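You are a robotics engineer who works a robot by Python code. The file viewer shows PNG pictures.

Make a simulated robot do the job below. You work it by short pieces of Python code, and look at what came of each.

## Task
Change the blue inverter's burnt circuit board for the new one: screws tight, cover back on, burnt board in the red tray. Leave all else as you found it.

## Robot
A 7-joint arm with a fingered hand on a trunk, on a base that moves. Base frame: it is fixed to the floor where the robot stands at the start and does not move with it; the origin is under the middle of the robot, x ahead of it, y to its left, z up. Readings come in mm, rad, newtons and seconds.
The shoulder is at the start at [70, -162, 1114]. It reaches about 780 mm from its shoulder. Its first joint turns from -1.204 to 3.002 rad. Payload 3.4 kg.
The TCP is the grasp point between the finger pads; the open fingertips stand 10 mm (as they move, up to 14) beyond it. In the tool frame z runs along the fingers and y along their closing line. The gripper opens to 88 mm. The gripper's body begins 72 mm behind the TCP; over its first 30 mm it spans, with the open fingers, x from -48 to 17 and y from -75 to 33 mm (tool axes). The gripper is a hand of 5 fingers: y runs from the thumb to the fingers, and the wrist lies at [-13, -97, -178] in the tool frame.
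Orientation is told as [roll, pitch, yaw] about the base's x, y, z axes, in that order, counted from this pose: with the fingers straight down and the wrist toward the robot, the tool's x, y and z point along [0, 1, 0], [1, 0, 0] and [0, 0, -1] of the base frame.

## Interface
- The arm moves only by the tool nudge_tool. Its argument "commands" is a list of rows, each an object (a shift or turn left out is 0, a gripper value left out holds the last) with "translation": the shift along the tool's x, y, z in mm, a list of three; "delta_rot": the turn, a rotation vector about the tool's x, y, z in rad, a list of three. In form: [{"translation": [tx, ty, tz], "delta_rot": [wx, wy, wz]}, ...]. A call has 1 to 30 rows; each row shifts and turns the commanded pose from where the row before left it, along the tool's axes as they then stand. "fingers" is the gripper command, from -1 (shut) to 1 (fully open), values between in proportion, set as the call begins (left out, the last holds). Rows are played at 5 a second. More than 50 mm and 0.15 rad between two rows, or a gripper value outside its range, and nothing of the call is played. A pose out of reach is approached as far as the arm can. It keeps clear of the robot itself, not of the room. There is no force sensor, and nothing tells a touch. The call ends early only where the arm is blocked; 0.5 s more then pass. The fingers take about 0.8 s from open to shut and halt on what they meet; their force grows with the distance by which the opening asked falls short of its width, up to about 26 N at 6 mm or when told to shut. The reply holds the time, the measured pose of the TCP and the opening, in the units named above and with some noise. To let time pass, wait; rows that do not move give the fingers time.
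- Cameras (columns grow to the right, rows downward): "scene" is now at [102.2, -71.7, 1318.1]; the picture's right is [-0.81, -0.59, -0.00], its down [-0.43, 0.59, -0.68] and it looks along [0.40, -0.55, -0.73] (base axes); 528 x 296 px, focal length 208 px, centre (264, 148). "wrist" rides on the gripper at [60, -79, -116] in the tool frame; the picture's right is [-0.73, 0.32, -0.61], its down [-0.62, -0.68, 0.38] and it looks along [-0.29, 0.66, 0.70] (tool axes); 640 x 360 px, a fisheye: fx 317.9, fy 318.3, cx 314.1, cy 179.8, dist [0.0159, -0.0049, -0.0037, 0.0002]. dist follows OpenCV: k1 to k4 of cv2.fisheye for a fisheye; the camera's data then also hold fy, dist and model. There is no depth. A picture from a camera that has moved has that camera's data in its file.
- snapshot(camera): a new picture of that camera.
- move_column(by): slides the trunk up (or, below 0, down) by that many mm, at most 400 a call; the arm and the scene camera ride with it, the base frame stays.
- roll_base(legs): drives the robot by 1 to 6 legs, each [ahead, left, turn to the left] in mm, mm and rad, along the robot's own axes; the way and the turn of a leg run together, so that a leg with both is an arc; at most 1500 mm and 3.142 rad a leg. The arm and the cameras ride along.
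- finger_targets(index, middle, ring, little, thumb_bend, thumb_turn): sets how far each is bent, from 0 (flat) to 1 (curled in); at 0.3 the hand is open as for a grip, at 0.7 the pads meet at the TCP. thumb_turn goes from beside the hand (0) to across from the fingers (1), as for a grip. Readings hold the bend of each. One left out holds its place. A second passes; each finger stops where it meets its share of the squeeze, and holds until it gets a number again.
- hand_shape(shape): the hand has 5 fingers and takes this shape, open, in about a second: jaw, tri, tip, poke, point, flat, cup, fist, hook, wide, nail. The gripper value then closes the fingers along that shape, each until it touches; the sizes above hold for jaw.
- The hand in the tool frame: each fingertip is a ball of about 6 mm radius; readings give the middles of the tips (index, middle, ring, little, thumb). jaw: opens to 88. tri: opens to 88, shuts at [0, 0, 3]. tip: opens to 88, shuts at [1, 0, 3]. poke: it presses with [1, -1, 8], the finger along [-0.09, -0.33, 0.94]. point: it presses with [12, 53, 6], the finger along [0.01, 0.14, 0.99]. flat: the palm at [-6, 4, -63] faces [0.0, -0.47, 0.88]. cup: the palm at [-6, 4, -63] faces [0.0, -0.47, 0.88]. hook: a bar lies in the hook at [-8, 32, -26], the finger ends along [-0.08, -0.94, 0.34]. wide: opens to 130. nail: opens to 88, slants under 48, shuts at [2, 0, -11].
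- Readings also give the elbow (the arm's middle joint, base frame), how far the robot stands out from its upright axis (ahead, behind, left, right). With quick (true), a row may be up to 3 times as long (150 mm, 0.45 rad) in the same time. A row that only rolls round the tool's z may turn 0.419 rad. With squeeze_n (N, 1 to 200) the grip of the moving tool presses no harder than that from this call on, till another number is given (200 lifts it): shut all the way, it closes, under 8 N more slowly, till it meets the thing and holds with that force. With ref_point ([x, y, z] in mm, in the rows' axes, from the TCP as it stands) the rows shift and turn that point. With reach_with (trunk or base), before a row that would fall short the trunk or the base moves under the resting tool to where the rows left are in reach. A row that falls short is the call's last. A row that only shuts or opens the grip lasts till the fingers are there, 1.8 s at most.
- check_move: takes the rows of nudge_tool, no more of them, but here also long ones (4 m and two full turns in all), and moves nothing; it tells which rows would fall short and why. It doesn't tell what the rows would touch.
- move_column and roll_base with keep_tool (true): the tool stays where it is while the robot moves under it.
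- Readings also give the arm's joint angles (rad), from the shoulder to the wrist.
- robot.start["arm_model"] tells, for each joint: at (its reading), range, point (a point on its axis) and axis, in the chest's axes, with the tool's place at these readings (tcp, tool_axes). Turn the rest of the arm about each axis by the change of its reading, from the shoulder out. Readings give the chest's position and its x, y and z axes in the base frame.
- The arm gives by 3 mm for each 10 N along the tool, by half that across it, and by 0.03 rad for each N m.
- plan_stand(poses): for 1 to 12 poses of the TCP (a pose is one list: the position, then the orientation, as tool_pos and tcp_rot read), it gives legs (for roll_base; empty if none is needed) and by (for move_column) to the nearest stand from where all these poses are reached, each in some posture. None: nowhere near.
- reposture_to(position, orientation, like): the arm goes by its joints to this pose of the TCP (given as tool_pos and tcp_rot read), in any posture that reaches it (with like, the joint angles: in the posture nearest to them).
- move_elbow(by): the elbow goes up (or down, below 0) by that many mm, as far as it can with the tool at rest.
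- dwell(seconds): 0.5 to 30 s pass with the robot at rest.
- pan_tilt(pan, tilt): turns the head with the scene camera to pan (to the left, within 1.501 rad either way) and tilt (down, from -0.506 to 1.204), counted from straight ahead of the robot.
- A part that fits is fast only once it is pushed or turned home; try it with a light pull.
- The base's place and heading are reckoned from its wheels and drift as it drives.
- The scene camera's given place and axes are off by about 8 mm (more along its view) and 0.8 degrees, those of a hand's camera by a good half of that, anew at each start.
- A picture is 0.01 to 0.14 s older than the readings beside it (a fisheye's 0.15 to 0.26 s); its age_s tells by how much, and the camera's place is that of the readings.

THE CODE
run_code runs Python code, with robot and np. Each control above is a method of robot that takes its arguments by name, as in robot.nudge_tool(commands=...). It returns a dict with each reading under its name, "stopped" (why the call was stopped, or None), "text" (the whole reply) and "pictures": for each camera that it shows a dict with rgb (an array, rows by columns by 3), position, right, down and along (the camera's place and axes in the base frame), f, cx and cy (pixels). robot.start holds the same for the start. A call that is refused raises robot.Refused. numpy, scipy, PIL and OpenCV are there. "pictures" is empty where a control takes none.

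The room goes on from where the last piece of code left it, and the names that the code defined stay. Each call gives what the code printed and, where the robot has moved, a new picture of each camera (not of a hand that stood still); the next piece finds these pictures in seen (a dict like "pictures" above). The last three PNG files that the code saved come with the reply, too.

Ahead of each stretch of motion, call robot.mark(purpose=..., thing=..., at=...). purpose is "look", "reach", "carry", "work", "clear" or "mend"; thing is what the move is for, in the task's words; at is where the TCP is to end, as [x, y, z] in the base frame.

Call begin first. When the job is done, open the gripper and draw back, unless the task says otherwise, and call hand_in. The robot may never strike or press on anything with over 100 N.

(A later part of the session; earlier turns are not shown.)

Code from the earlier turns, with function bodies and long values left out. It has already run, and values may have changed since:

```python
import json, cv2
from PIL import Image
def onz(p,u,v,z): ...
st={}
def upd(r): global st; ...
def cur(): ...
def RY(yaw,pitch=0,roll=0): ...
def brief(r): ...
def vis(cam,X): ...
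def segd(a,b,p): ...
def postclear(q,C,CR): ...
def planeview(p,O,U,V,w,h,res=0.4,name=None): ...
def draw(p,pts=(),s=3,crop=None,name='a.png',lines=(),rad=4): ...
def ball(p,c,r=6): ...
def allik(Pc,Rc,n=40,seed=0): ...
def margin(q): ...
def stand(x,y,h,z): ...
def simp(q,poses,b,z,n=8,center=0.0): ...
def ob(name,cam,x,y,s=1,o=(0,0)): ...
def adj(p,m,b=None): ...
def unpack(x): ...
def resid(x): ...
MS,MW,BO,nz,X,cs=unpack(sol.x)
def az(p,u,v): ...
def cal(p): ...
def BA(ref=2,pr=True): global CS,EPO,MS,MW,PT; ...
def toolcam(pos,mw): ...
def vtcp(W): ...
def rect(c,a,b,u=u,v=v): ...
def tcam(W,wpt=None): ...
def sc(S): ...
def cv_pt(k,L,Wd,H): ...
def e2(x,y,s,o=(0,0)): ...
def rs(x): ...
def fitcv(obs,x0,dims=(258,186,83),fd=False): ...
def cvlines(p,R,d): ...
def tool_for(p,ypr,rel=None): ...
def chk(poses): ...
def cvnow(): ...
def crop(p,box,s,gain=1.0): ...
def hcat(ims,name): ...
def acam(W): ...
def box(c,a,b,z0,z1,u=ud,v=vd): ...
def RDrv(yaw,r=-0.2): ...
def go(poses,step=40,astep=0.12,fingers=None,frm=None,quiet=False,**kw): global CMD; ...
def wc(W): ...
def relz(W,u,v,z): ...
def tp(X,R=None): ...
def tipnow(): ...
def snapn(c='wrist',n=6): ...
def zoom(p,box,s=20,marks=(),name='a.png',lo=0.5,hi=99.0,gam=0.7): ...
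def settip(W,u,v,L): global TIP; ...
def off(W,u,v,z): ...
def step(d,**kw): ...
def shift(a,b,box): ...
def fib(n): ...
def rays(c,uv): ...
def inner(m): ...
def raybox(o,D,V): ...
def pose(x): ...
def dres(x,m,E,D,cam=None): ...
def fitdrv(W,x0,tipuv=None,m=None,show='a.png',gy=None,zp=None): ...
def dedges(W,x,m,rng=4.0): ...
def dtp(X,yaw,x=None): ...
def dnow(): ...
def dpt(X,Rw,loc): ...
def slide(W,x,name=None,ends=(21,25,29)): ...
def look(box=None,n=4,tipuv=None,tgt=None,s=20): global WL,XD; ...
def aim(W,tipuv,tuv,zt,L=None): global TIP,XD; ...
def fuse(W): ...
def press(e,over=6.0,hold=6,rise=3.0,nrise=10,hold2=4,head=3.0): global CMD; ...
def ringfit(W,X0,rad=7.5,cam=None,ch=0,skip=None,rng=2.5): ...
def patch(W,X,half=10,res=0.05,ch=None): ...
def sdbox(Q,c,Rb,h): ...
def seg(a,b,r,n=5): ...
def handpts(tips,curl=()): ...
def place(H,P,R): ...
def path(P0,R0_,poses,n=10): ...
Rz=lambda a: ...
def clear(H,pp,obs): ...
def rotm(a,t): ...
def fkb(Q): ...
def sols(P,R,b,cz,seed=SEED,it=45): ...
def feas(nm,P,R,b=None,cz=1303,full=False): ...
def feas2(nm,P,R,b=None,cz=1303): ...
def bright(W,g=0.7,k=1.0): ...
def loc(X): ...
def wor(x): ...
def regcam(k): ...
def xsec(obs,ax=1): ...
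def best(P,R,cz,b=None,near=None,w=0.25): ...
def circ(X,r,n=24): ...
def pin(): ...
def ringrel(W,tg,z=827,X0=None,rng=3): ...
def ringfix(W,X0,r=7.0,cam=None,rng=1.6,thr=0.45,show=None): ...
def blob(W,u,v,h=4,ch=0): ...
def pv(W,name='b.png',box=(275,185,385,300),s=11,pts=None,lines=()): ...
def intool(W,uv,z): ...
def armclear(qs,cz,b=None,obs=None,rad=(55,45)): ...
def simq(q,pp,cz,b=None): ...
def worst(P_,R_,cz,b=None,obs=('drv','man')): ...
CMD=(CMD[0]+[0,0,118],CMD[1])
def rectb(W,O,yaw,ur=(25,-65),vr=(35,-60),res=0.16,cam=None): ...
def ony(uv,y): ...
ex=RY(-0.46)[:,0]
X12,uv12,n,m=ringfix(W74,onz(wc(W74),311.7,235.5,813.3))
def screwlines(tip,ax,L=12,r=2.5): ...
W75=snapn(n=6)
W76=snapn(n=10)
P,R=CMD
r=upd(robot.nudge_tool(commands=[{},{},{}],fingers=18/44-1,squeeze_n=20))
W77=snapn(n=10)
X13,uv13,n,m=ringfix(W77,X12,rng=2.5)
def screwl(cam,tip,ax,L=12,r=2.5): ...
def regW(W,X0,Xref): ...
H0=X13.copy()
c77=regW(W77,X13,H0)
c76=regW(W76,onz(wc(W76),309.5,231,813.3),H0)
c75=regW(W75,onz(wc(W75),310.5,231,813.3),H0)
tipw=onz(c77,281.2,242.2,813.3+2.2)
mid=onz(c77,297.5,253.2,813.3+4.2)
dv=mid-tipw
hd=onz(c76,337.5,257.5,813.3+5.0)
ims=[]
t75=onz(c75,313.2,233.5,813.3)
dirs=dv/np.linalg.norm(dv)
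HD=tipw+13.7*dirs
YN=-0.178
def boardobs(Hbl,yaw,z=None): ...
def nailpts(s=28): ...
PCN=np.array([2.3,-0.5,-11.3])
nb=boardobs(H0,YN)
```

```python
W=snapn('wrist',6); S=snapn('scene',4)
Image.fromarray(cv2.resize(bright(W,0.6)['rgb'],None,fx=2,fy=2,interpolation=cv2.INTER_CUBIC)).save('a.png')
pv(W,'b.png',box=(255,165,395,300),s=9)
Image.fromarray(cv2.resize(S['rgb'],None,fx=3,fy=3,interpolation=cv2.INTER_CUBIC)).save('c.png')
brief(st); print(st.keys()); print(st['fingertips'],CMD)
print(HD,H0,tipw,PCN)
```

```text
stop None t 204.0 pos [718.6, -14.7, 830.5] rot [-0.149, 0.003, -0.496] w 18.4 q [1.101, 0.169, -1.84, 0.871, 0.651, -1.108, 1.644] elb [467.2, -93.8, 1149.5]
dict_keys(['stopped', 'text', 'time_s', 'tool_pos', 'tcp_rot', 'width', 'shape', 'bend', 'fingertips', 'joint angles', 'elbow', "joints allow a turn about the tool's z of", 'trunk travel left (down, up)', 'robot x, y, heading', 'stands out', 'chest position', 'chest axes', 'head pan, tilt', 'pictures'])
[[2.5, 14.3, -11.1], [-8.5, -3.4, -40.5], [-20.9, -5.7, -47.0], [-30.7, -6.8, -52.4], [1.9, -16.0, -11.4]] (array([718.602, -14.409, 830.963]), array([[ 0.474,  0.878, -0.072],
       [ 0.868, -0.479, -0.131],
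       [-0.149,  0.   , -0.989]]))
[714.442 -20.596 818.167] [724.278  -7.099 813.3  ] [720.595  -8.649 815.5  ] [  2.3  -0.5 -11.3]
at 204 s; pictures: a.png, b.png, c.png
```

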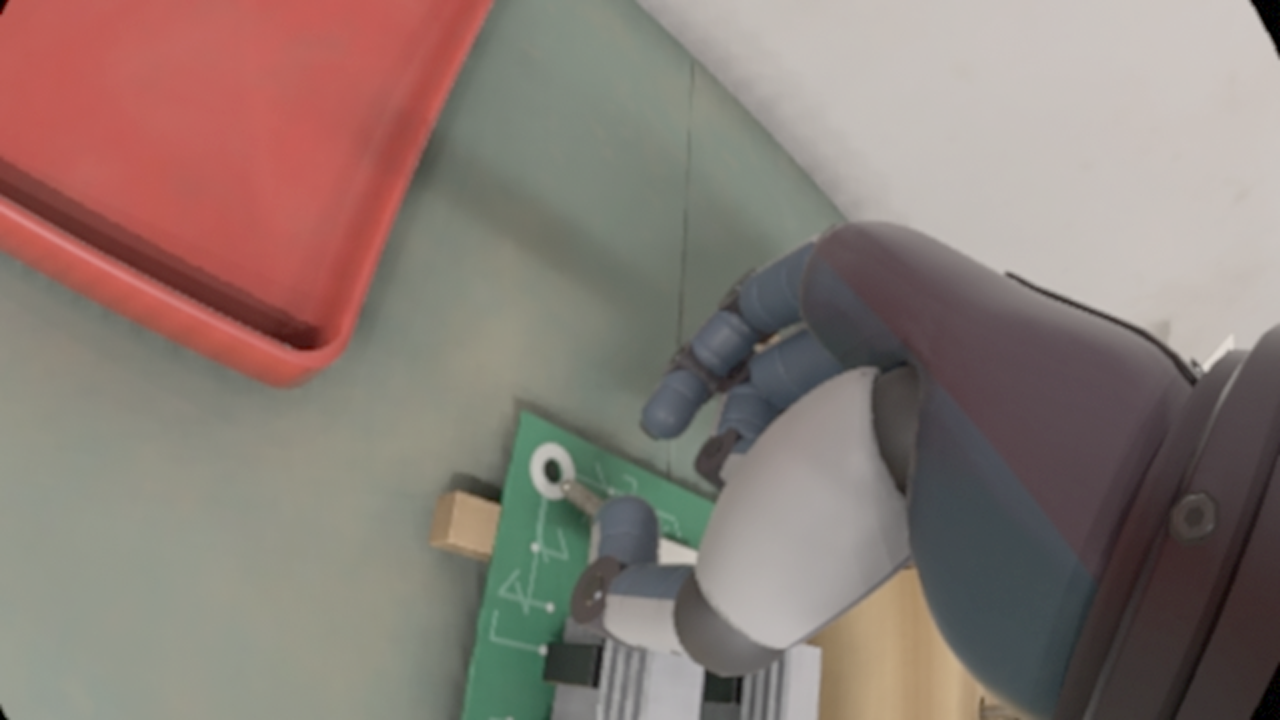

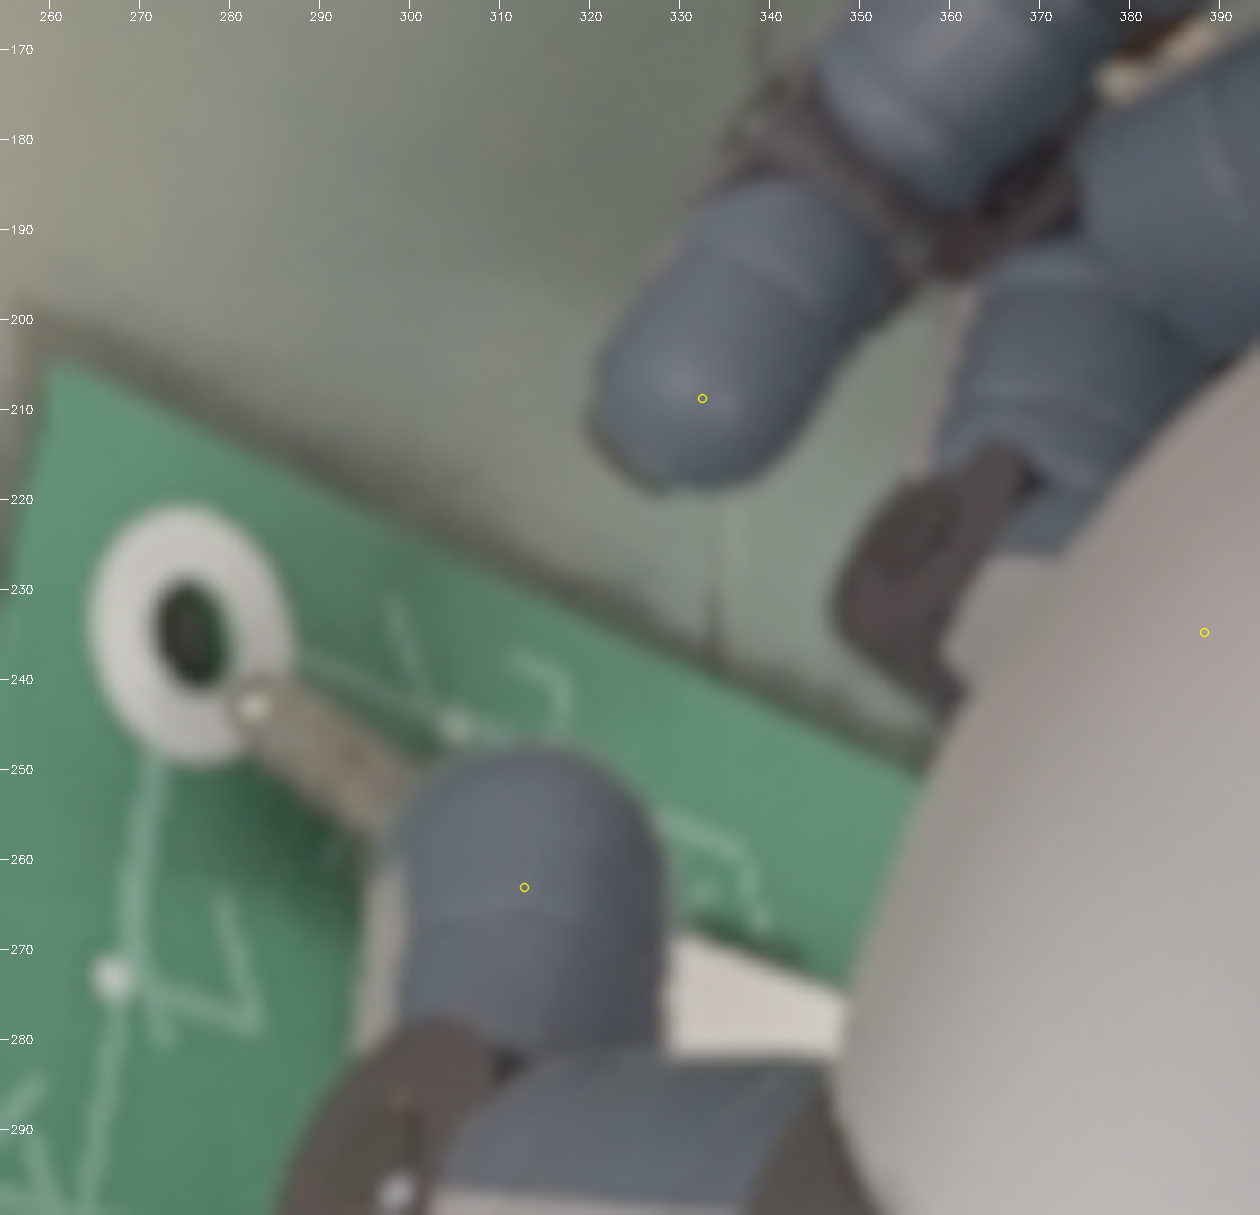

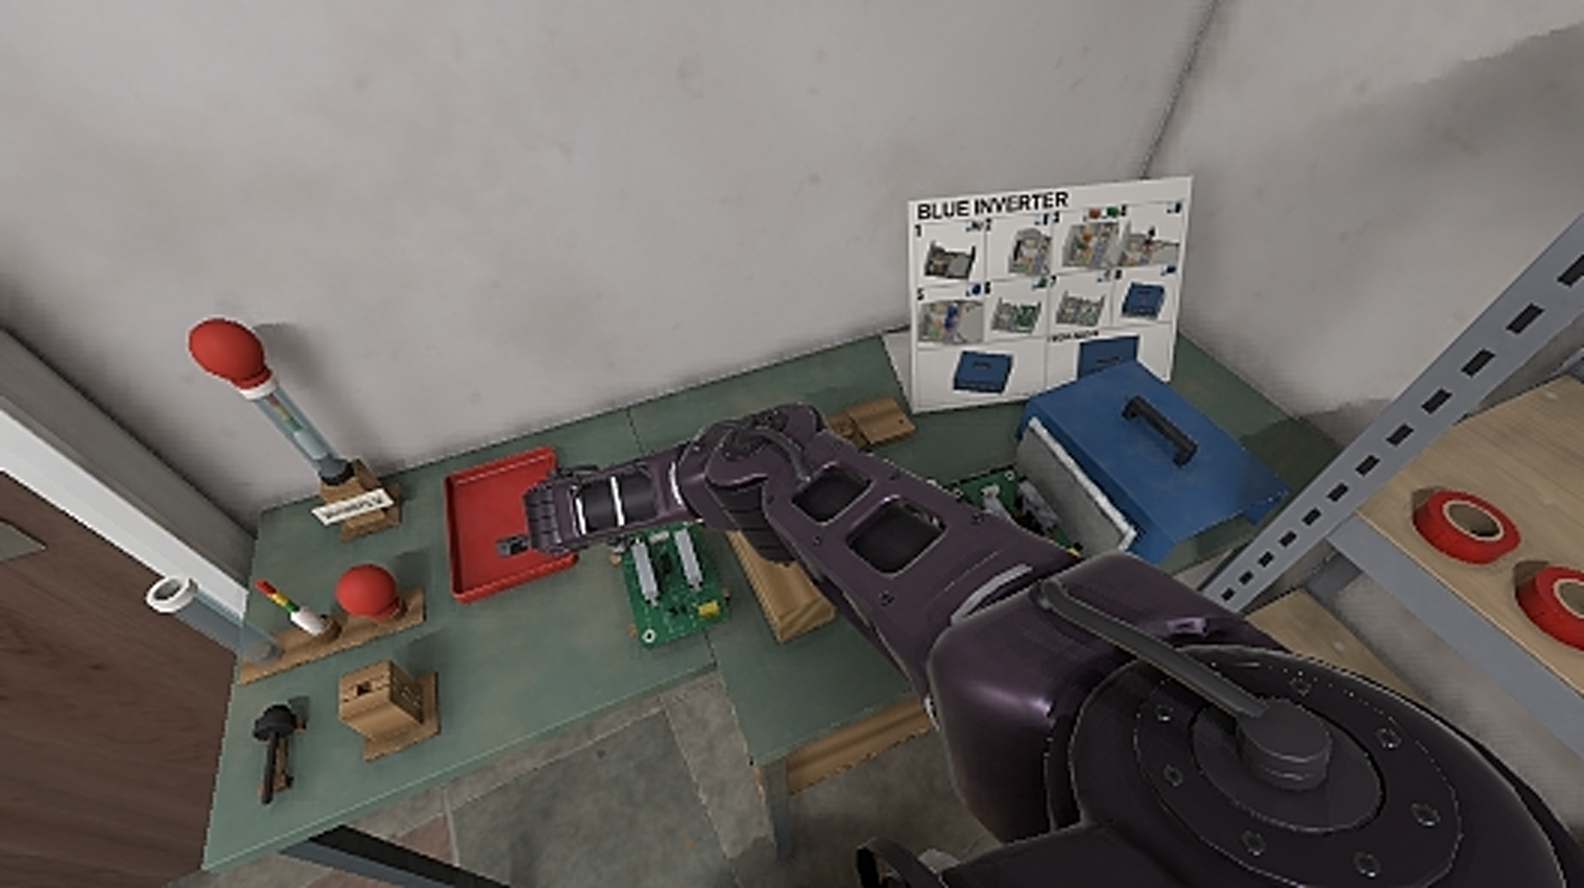

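```python
X,uv,n,m=ringfix(W,H0); print(X,uv,n,m)
NB=boardobs(H0,YN)
for yaw in (-0.55,-0.65,-0.72,-0.8):
  for roll in (0,-0.12,-0.22):
    R=RY(yaw,0,roll); C=np.array([HD[0],HD[1],813.3+6.3]); P=C-R@PCN
    H=nailpts(12.2+15); d={k:(sdbox(place(H,P,R),*o)-H[:,3]).min().round(1) for k,o in NB.items() if k in('Lfin','Ltr','Rfin','conn')}
    print(yaw,roll,P.round(1),d)
```

```text
[724.279  -7.066 813.3  ] [276.06 235.09] 61 0.05910866443816598
-0.55 0 [713.7 -22.8 808.3] {'Lfin': np.float64(-10.3), 'Ltr': np.float64(-3.2), 'Rfin': np.float64(8.7), 'conn': np.float64(1.3)}
-0.55 -0.12 [713.  -24.  808.7] {'Lfin': np.float64(-7.9), 'Ltr': np.float64(-2.4), 'Rfin': np.float64(12.5), 'conn': np.float64(2.7)}
-0.55 -0.22 [712.4 -24.9 809.1] {'Lfin': np.float64(-5.6), 'Ltr': np.float64(-1.9), 'Rfin': np.float64(15.2), 'conn': np.float64(3.8)}
-0.65 0 [713.4 -22.7 808.3] {'Lfin': np.float64(-7.9), 'Ltr': np.float64(-1.1), 'Rfin': np.float64(6.3), 'conn': np.float64(1.1)}
-0.65 -0.12 [712.6 -23.8 808.7] {'Lfin': np.float64(-4.9), 'Ltr': np.float64(-0.0), 'Rfin': np.float64(10.2), 'conn': np.float64(2.4)}
-0.65 -0.22 [712.  -24.6 809.1] {'Lfin': np.float64(-2.7), 'Ltr': np.float64(0.5), 'Rfin': np.float64(13.1), 'conn': np.float64(3.5)}
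-0.72 0 [713.3 -22.7 808.3] {'Lfin': np.float64(-5.8), 'Ltr': np.float64(0.8), 'Rfin': np.float64(5.2), 'conn': np.float64(1.0)}
-0.72 -0.12 [712.4 -23.7 808.7] {'Lfin': np.float64(-2.8), 'Ltr': np.float64(2.0), 'Rfin': np.float64(8.9), 'conn': np.float64(2.3)}
-0.72 -0.22 [711.7 -24.5 809.1] {'Lfin': np.float64(-0.7), 'Ltr': np.float64(2.6), 'Rfin': np.float64(11.5), 'conn': np.float64(3.4)}
-0.8 0 [713.1 -22.6 808.3] {'Lfin': np.float64(-3.4), 'Ltr': np.float64(3.2), 'Rfin': np.float64(4.7), 'conn': np.float64(1.0)}
-0.8 -0.12 [712.2 -23.5 808.7] {'Lfin': np.float64(-0.5), 'Ltr': np.float64(4.4), 'Rfin': np.float64(7.7), 'conn': np.float64(2.3)}
-0.8 -0.22 [711.4 -24.2 809.1] {'Lfin': np.float64(1.2), 'Ltr': np.float64(5.0), 'Rfin': np.float64(10.1), 'conn': np.float64(3.3)}
at 204 s; pictures: none, as the robot has not moved
```

```python
Rp=RY(-0.76,0,-0.15); Cp=np.array([HD[0],HD[1],813.3+6.3]); Pp=Cp-Rp@PCN
poses=[(Pp+[2,3,17],Rp,15),(Pp+[0,0,4],Rp,8)]
pp=path(*CMD,poses); clear(nailpts(28),pp,NB)
chk(poses+[(Pp,Rp)])
```

```text
Lfin -1.1 at step 19 pt [  2. -33. -18.  10.]
   Lstem 4.4 at step 19 pt [  2. -24. -14.   7.]
   Ltr 3.3 at step 19 pt [  2. -33. -18.  10.]
   Rfin 9.1 at step 19 pt [-35.   6. -30.   7.]
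   Rstem 18.6 at step 19 pt [-35.   6. -30.   7.]
   conn 6.6 at step 19 pt [ -8.   6. -19.   7.]
   yel 102.7 at step 19 pt [  2. -33. -18.  10.]
   cap 77.6 at step 19 pt [  2. -33. -18.  10.]
every row is in reach
fingertips at the last pose, as now bent (base frame): [[726.0, -32.0, 819.0], [709.0, -24.0, 849.0], [699.0, -30.0, 858.0], [692.0, -36.0, 865.0], [704.0, -11.0, 819.0]]
at 204 s; pictures: scene, wrist
```

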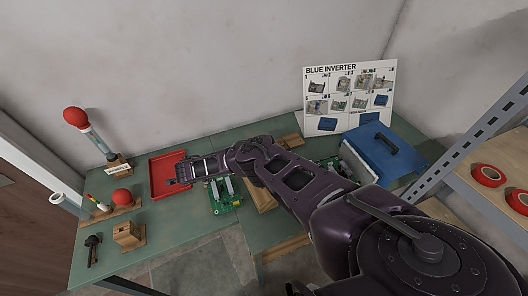

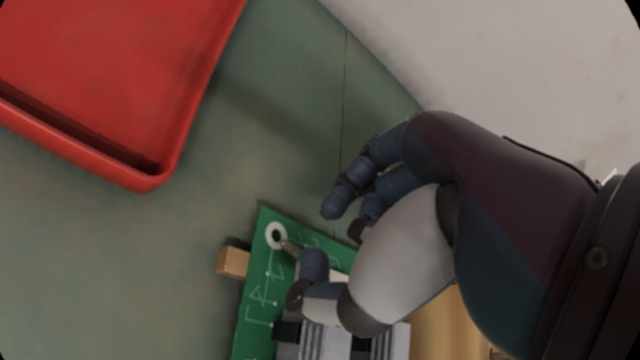

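```python
robot.mark(purpose='mend',thing='screw lying on the new board',at=Pp.round().tolist())
r=go(poses+[(Pp+[0,0,4],Rp)],fingers=15/44-1)
W=snapn('wrist',6); print(st['fingertips'])
X,uv,n,m=ringfix(W,H0); print(X,uv,n,m)
cam=wc(W); cb=dict(cam); cb['rgb']=bright(W,0.55)['rgb']
ax=np.array([np.cos(-2.06),np.sin(-2.06),0.2])
P,R=cur(); tips=[P+R@np.array(t) for t in st['fingertips']]
draw(cb,tips,9,(255,175,395,310),'b.png',screwl(cam,tipw+(X-H0),ax)); pv(W,'a.png',box=(255,175,395,310),s=9);
```

```text
stop None t 205.3 pos [712.5, -23.7, 812.7] rot [-0.148, 0.006, -0.759] w 15.9 q [1.035, 0.047, -1.77, 0.6, 0.689, -1.157, 1.717] elb [462.3, -56.2, 1133.1]
[[2.0, 14.3, -10.0], [-6.9, -2.8, -39.9], [-20.9, -6.0, -46.2], [-30.7, -6.8, -52.4], [1.9, -15.4, -12.0]]
[722.214  -4.668 813.3  ] [276.942 224.711] 61 0.14531264332109028
at 205 s; pictures: scene, wrist, b.png, a.png
```

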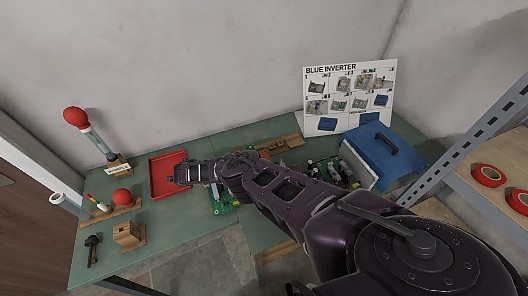

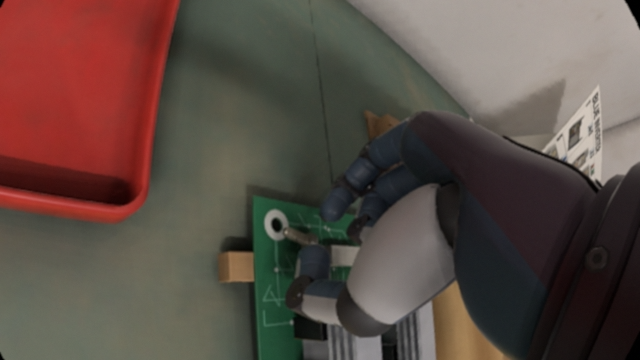

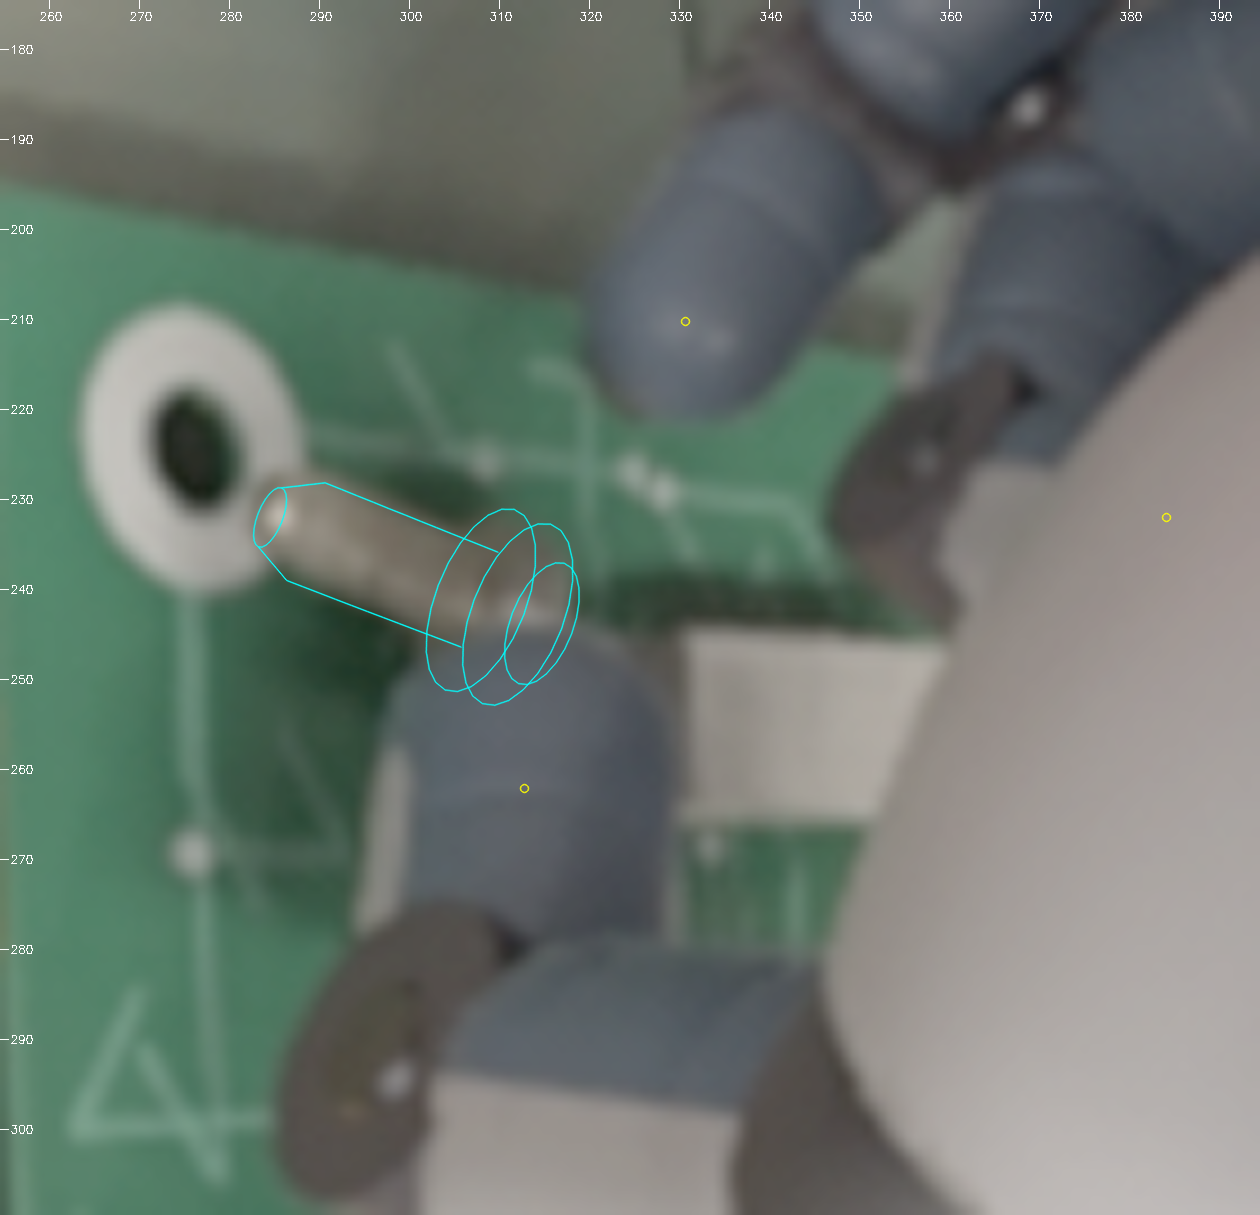

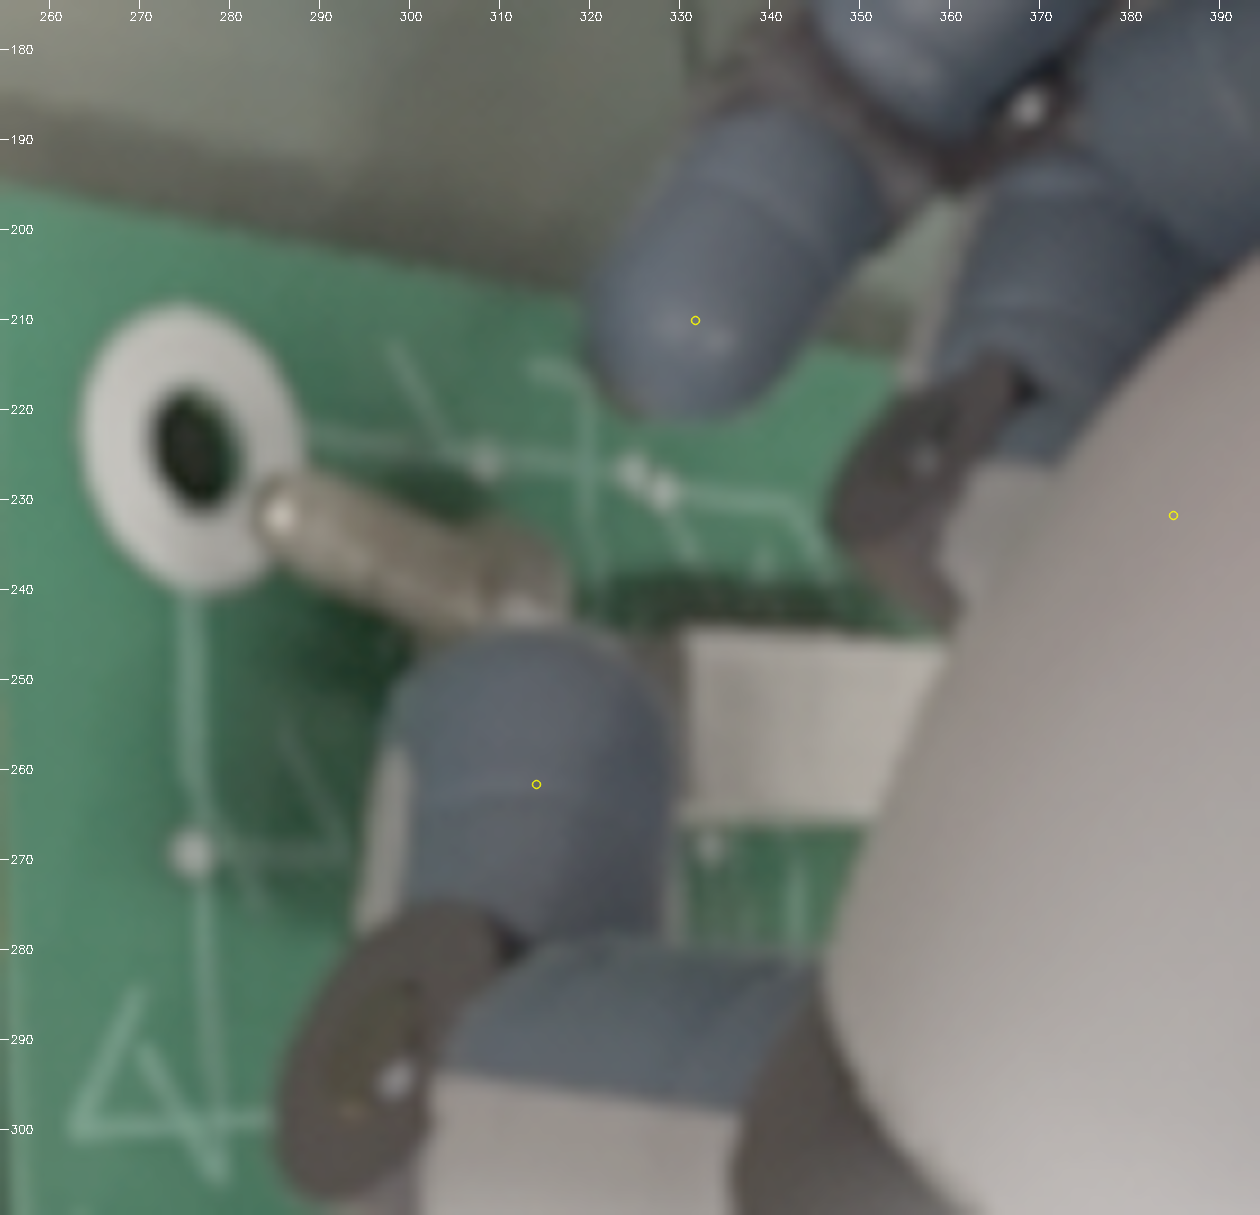

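```python
Wprev=seen_prev if 'seen_prev' in globals() else None
names=[k for k,v in globals().items() if isinstance(v,dict) and 'rgb' in v and 'tcp' in v and k!='W']
for k in names[-14:]: print(k,globals()[k]['tcp'][0].round(1))
Wp1=W
im1=rectb(W,H0,YN,ur=(25,-65),vr=(50,-50),res=0.12)
Image.fromarray(im1).save('a.png')
print(W['position'],W['along'], cur()[0]+cur()[1]@[60,-79,-116])
```

```text
W67 [727.5  -6.3 835.1]
W68 [726.   -5.5 818.7]
W69 [726.2  -5.3 818.7]
W70 [726.   -3.8 813.3]
W71 [723.5  -6.5 813.9]
W72 [723.1  -8.  811.4]
W73 [723.9  -7.  811.5]
W74 [721.2 -10.2 809.3]
W75 [720.8 -13.9 810.4]
W76 [720.8 -14.  810.4]
W77 [718.6 -14.7 830.5]
c77 [718.6 -14.7 830.5]
c76 [720.8 -14.  810.4]
c75 [720.8 -13.9 810.4]
[709.3  84.8 918.5] [ 0.205 -0.732 -0.649] [708.258  85.695 919.056]
at 205 s; pictures: a.png
```

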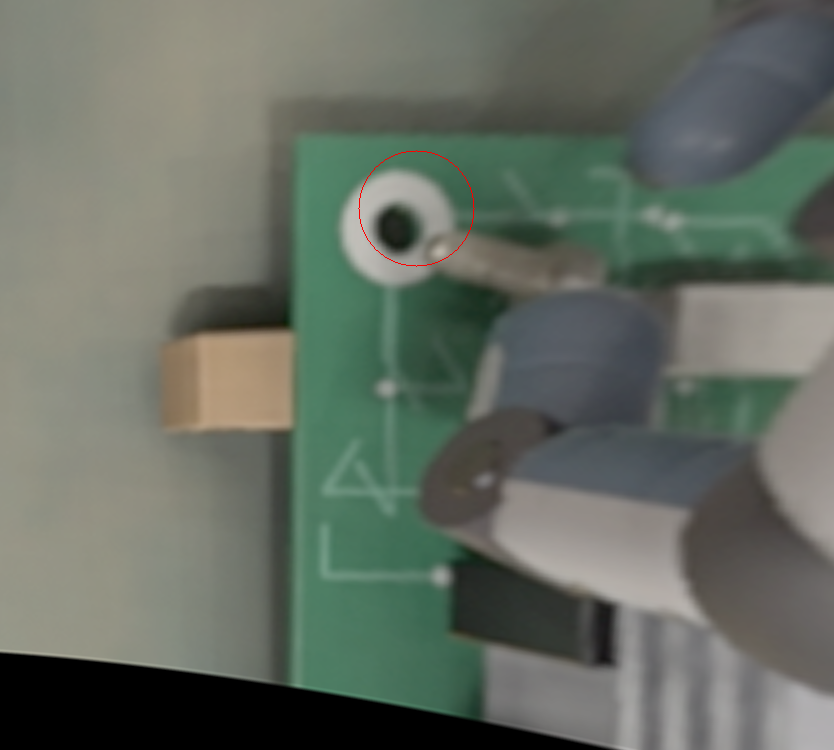

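```python
print(MW)
im0=rectb(W77,H0,YN,ur=(25,-65),vr=(50,-50),res=0.12)
Image.fromarray(np.hstack([im0,im1])).save('a.png')
print(ringfit(W77,H0,7.0)); print(ringfit(Wp1,X,7.0))
```

```text
[-0.137 -0.594  2.59   0.001  0.001 -0.003]
(array([724.295,  -7.054, 813.3  ]), np.float64(6.999754615900906), array([276.041, 235.054]), np.float64(0.054107483614923346), 45)
(array([722.386,  -4.392, 813.3  ]), np.float64(6.722922837873595), array([276.381, 224.367]), np.float64(0.05517348949076606), 44)
at 205 s; pictures: a.png
```

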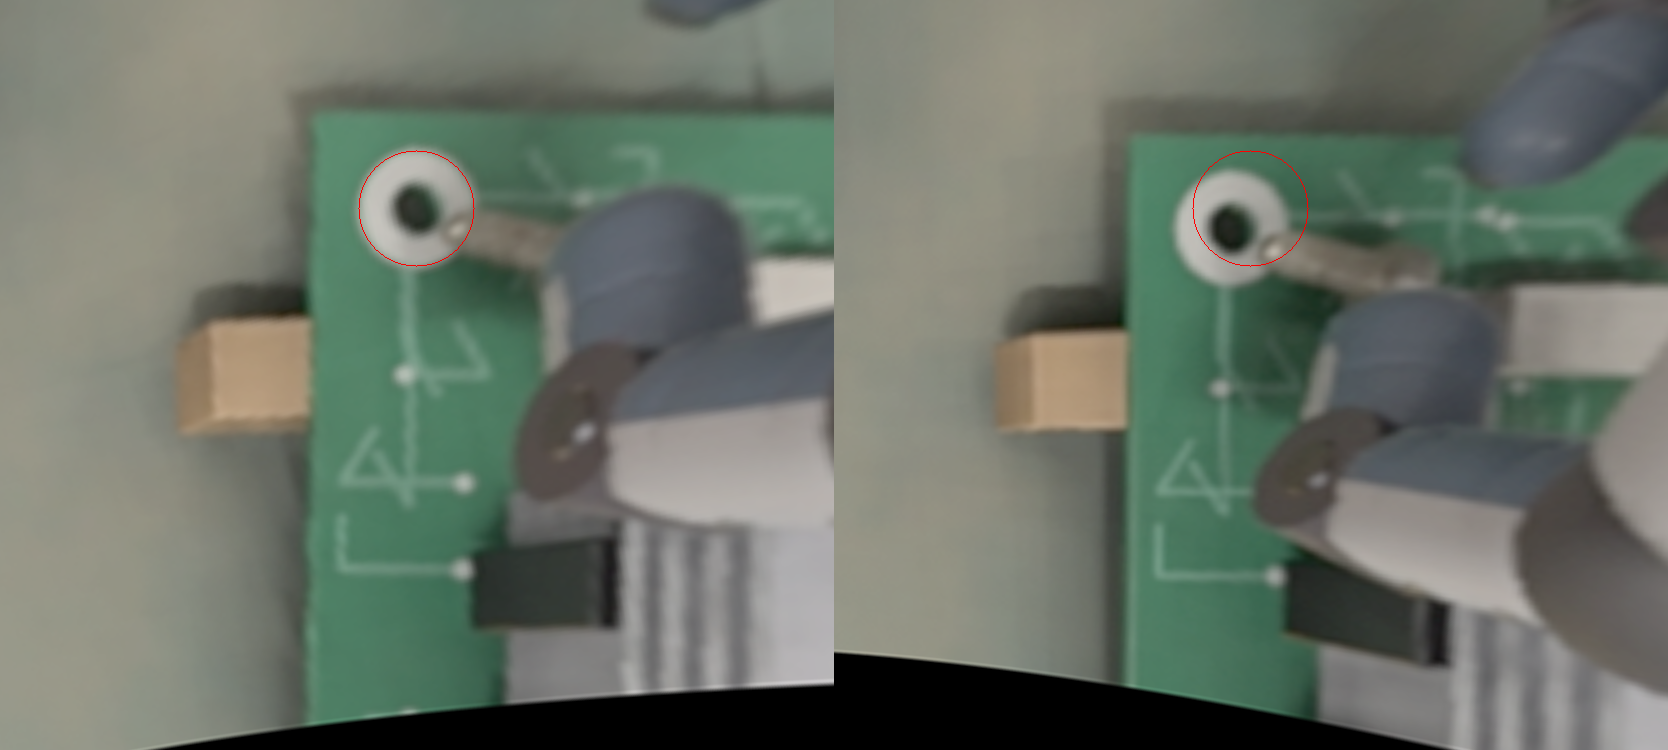

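```python
upd(robot.dwell(seconds=0.5)); brief(st)
W=snapn('wrist',6); print(st['fingertips'],W.get('age_s'))
print(ringfit(W,X,7.0))
X,uv,n,m=ringfix(W,H0); print(X,uv,n,m)
cam=wc(W); cb=dict(cam); cb['rgb']=bright(W,0.55)['rgb']
P,R=cur(); tips=[P+R@np.array(t) for t in st['fingertips']]
draw(cb,tips,9,(255,175,395,310),'b.png',screwl(cam,tipw+(X-H0),ax)); 
```

```text
stop None t 205.8 pos [712.6, -23.8, 812.8] rot [-0.148, 0.006, -0.759] w 15.9 q [1.035, 0.049, -1.77, 0.602, 0.688, -1.157, 1.719] elb [462.3, -56.2, 1133.1]
[[2.0, 14.3, -10.0], [-6.9, -2.8, -39.9], [-20.9, -6.0, -46.2], [-30.7, -6.8, -52.4], [1.9, -15.4, -12.0]] 0.209
(array([724.433,  -7.756, 813.3  ]), np.float64(7.0133882829087115), array([281.15 , 219.393]), np.float64(0.0429571295198401), 44)
[724.442  -7.765 813.3  ] [281.162 219.37 ] 62 0.04246148015639717
at 206 s; pictures: scene, wrist, b.png
```

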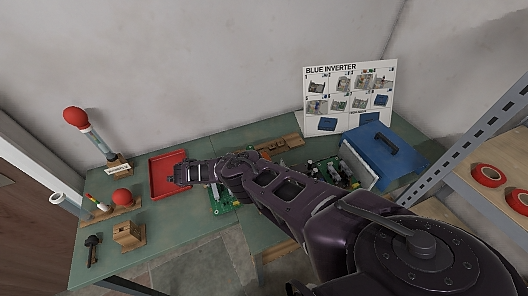

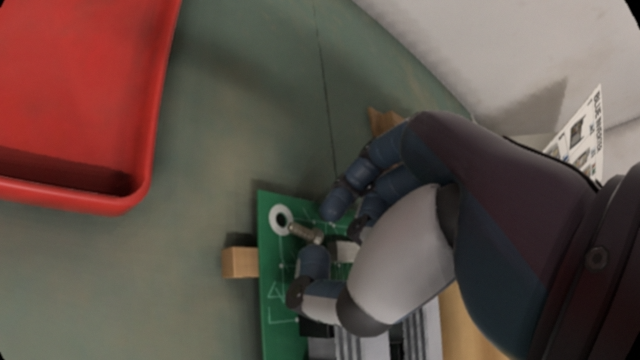

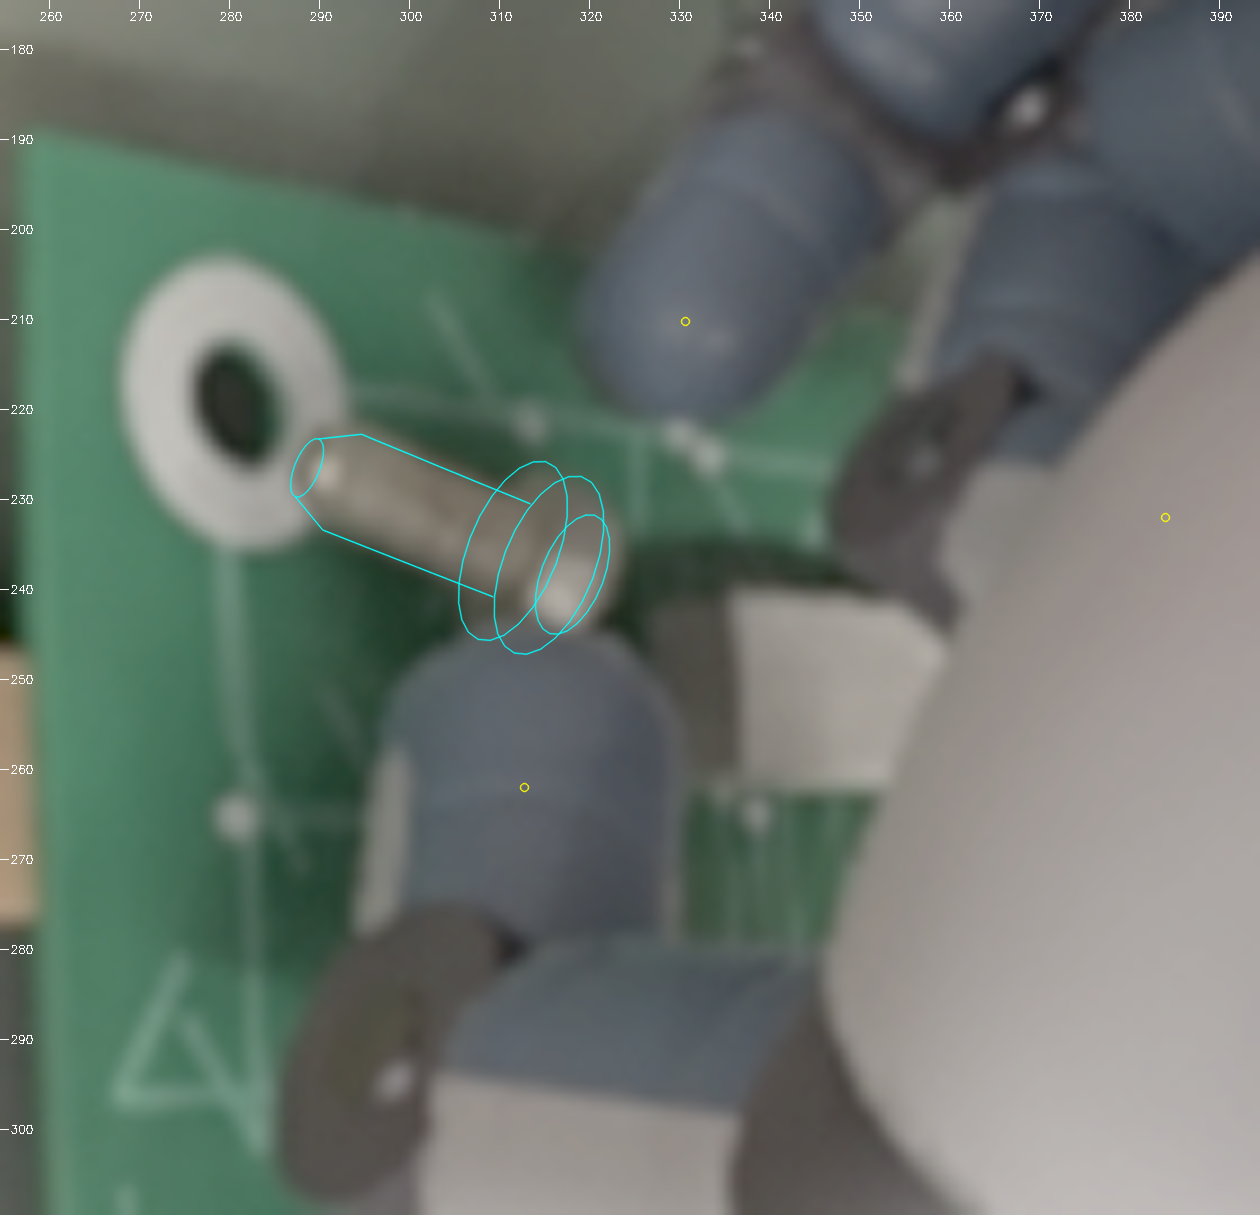

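```python
Wp2=W=snapn('wrist',12)
zoom(W,(280,210,340,260),22,name='a.png',lo=1,hi=99.5,gam=0.8);
cam=wc(W); P,R=cur()
for uv_,z_ in (((315.5,237),817.9),((289,227),815.6)):
    Xh=onz(cam,*uv_,z_); print(Xh,R.T@(Xh-P))
```

```text
[714.332 -22.132 817.9  ] [ 1.624  0.078 -5.399]
[720.505  -9.394 815.6  ] [15.309 -4.196 -5.088]
at 206 s; pictures: a.png
```

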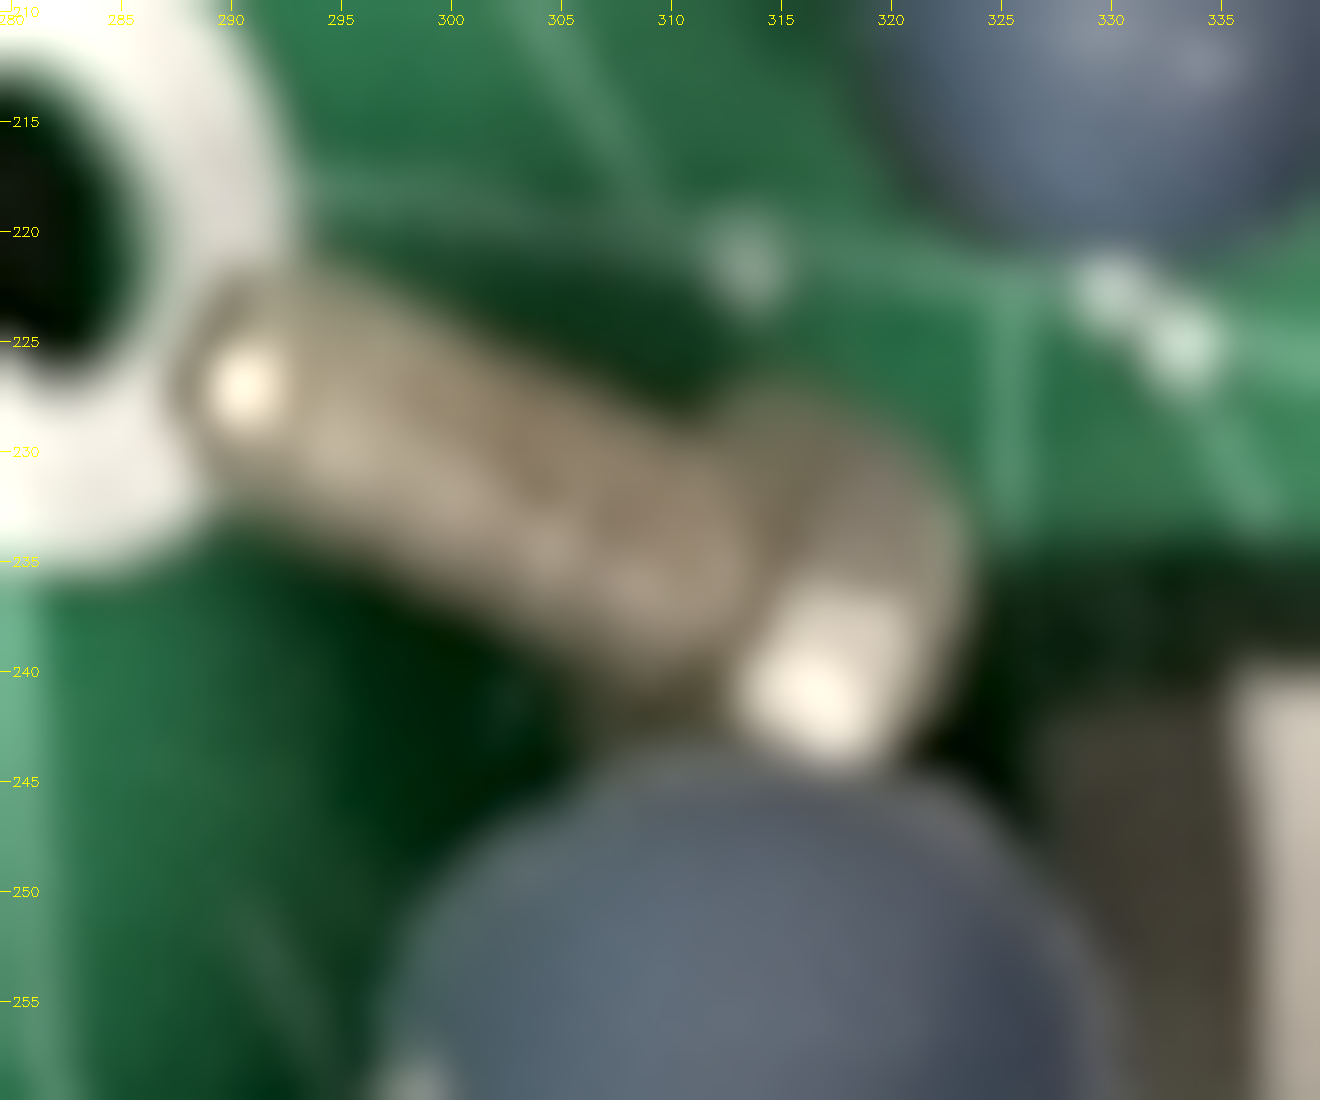

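```python
P1=CMD[0]+[0,0,-4.3]
r=go([(P1,Rp,2.5),(P1,Rp)])
r=go([(P1,Rp)]*5,fingers=4.5/44-1)
W=snapn('wrist',6); print(st['fingertips'],st['bend']); print(ringfit(W,H0,7.0))
pv(W,'b.png',box=(265,185,375,290),s=11);
```

```text
stop None t 206.7 pos [712.0, -25.1, 808.9] rot [-0.148, 0.006, -0.759] w 15.9 q [1.023, 0.026, -1.766, 0.546, 0.689, -1.131, 1.702] elb [457.6, -50.2, 1133.4]
stop None t 208.5 pos [711.9, -24.7, 809.0] rot [-0.148, 0.004, -0.759] w 1.0 q [1.023, 0.026, -1.766, 0.546, 0.689, -1.131, 1.702] elb [457.6, -50.2, 1133.4]
[[3.2, 5.2, -10.7], [-6.9, -3.0, -45.6], [-20.5, -5.3, -50.6], [-30.4, -6.5, -56.0], [1.9, -7.6, -11.7]] [0.76, 0.97, 0.99, 1.0, 0.5, 1.0]
(array([723.167,  -8.223, 813.3  ]), np.float64(6.996270812909388), array([287.596, 218.883]), np.float64(0.04253485420519887), 48)
at 208 s; pictures: scene, wrist, b.png
```

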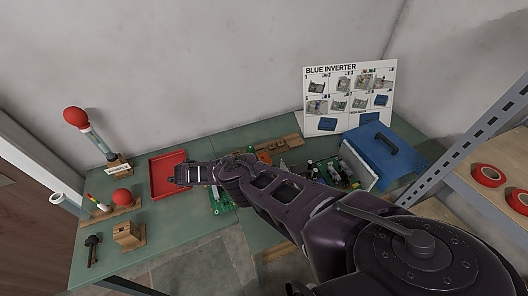

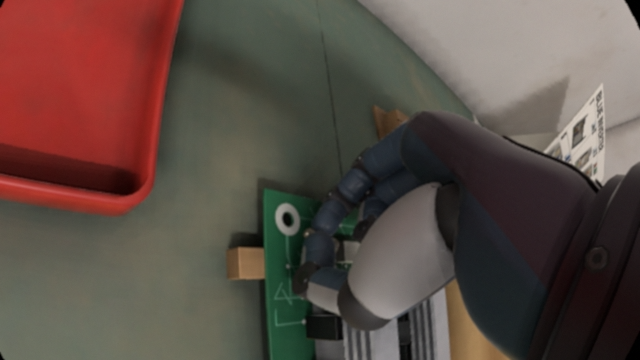

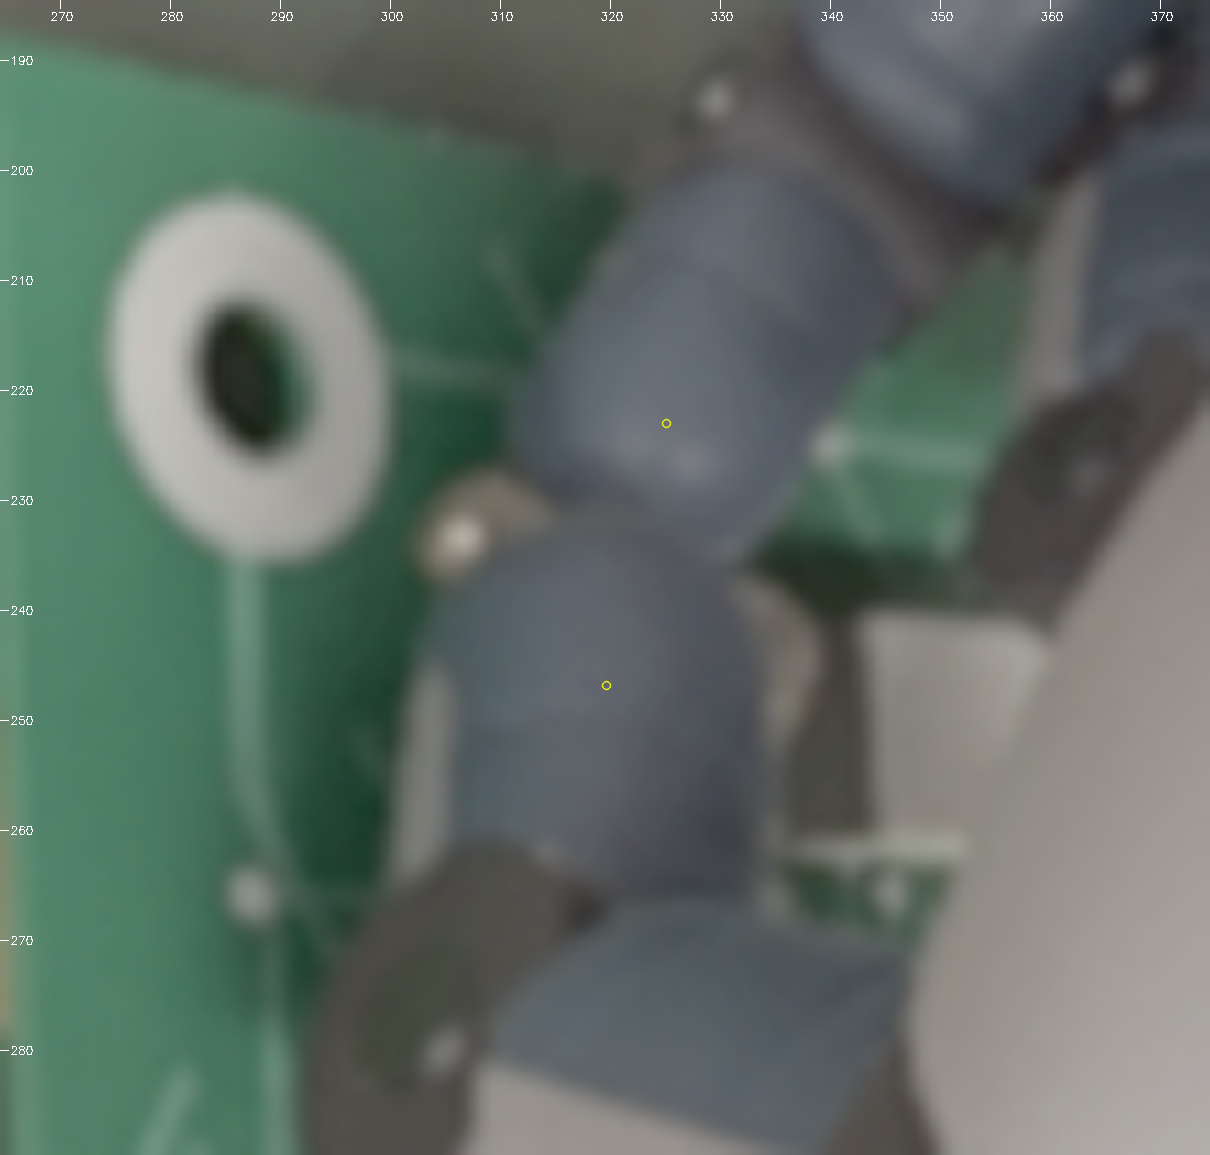

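```python
Wp3=W=snapn('wrist',12)
cam=wc(W); P,R=cur(); X=ringfit(W,H0,7.0)[0]
Rb=Rz(YN)
for uv_,z_ in (((332.5,244.5),817.9),((305.5,233),815.6)):
    Xh=onz(cam,*uv_,z_); print(Xh,R.T@(Xh-P),Rb.T@(Xh-X))
for nm,uv_,z_ in (('conn top far',(343,240.5),819.3),('conn top near',(344,261),819.3)):
    print(nm,Rb.T@(onz(cam,*uv_,z_)-X))
c2=wc(Wp2); X2=ringfit(Wp2,H0,7.0)[0]
for nm,uv_,z_ in (('conn top far',(335.5,240),819.3),('conn top near',(337,262),819.3),('conn base far',(327,241.5),813.3)):
    print(nm,Rb.T@(onz(c2,*uv_,z_)-X2))
zoom(W,(290,215,350,265),22,name='a.png',lo=1,hi=99.5,gam=0.7);
print(st['text'])
```

```text
[708.834 -28.209 817.9  ] [-5.917  0.155 -8.117] [-10.566 -22.2     4.6  ]
[716.007 -14.872 815.6  ] [ 8.877 -3.81  -7.981] [-5.869 -7.804  2.3  ]
conn top far [ -8.627 -28.296   6.   ]
conn top near [-18.31  -27.678   6.   ]
conn top far [ -8.327 -28.046   6.   ]
conn top near [-18.92  -27.795   6.   ]
conn base far [ -8.079 -28.587   0.   ]
time_s: 208.5
tool_pos: [711.9, -24.7, 809.0]
tcp_rot: [-0.148, 0.004, -0.759]
width: 1.0
shape: nail
bend: [0.76, 0.97, 0.99, 1.0, 0.5, 1.0]
fingertips: [[3.2, 5.2, -10.7], [-6.9, -3.0, -45.6], [-20.5, -5.3, -50.6], [-30.4, -6.5, -56.0], [1.9, -7.6, -11.7]]
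joint angles: [1.023, 0.026, -1.766, 0.546, 0.689, -1.131, 1.702]
elbow: [457.6, -50.2, 1133.4]
joints allow a turn about the tool's z of: [0.0, -1.047]
trunk travel left (down, up): [-785.0, 155.0]
robot x, y, heading: [126.6, 88.7, 0.004]
stands out: [629.0, 261.0, 261.0, 261.0]
chest position: [128.9, 89.5, 1298.1]
chest axes: [[1.0, 0.0022, -0.001], [-0.0022, 1.0, 0.0008], [0.001, -0.0008, 1.0]]
head pan, tilt: [-0.548, 0.848]
at 208 s; pictures: a.png
```

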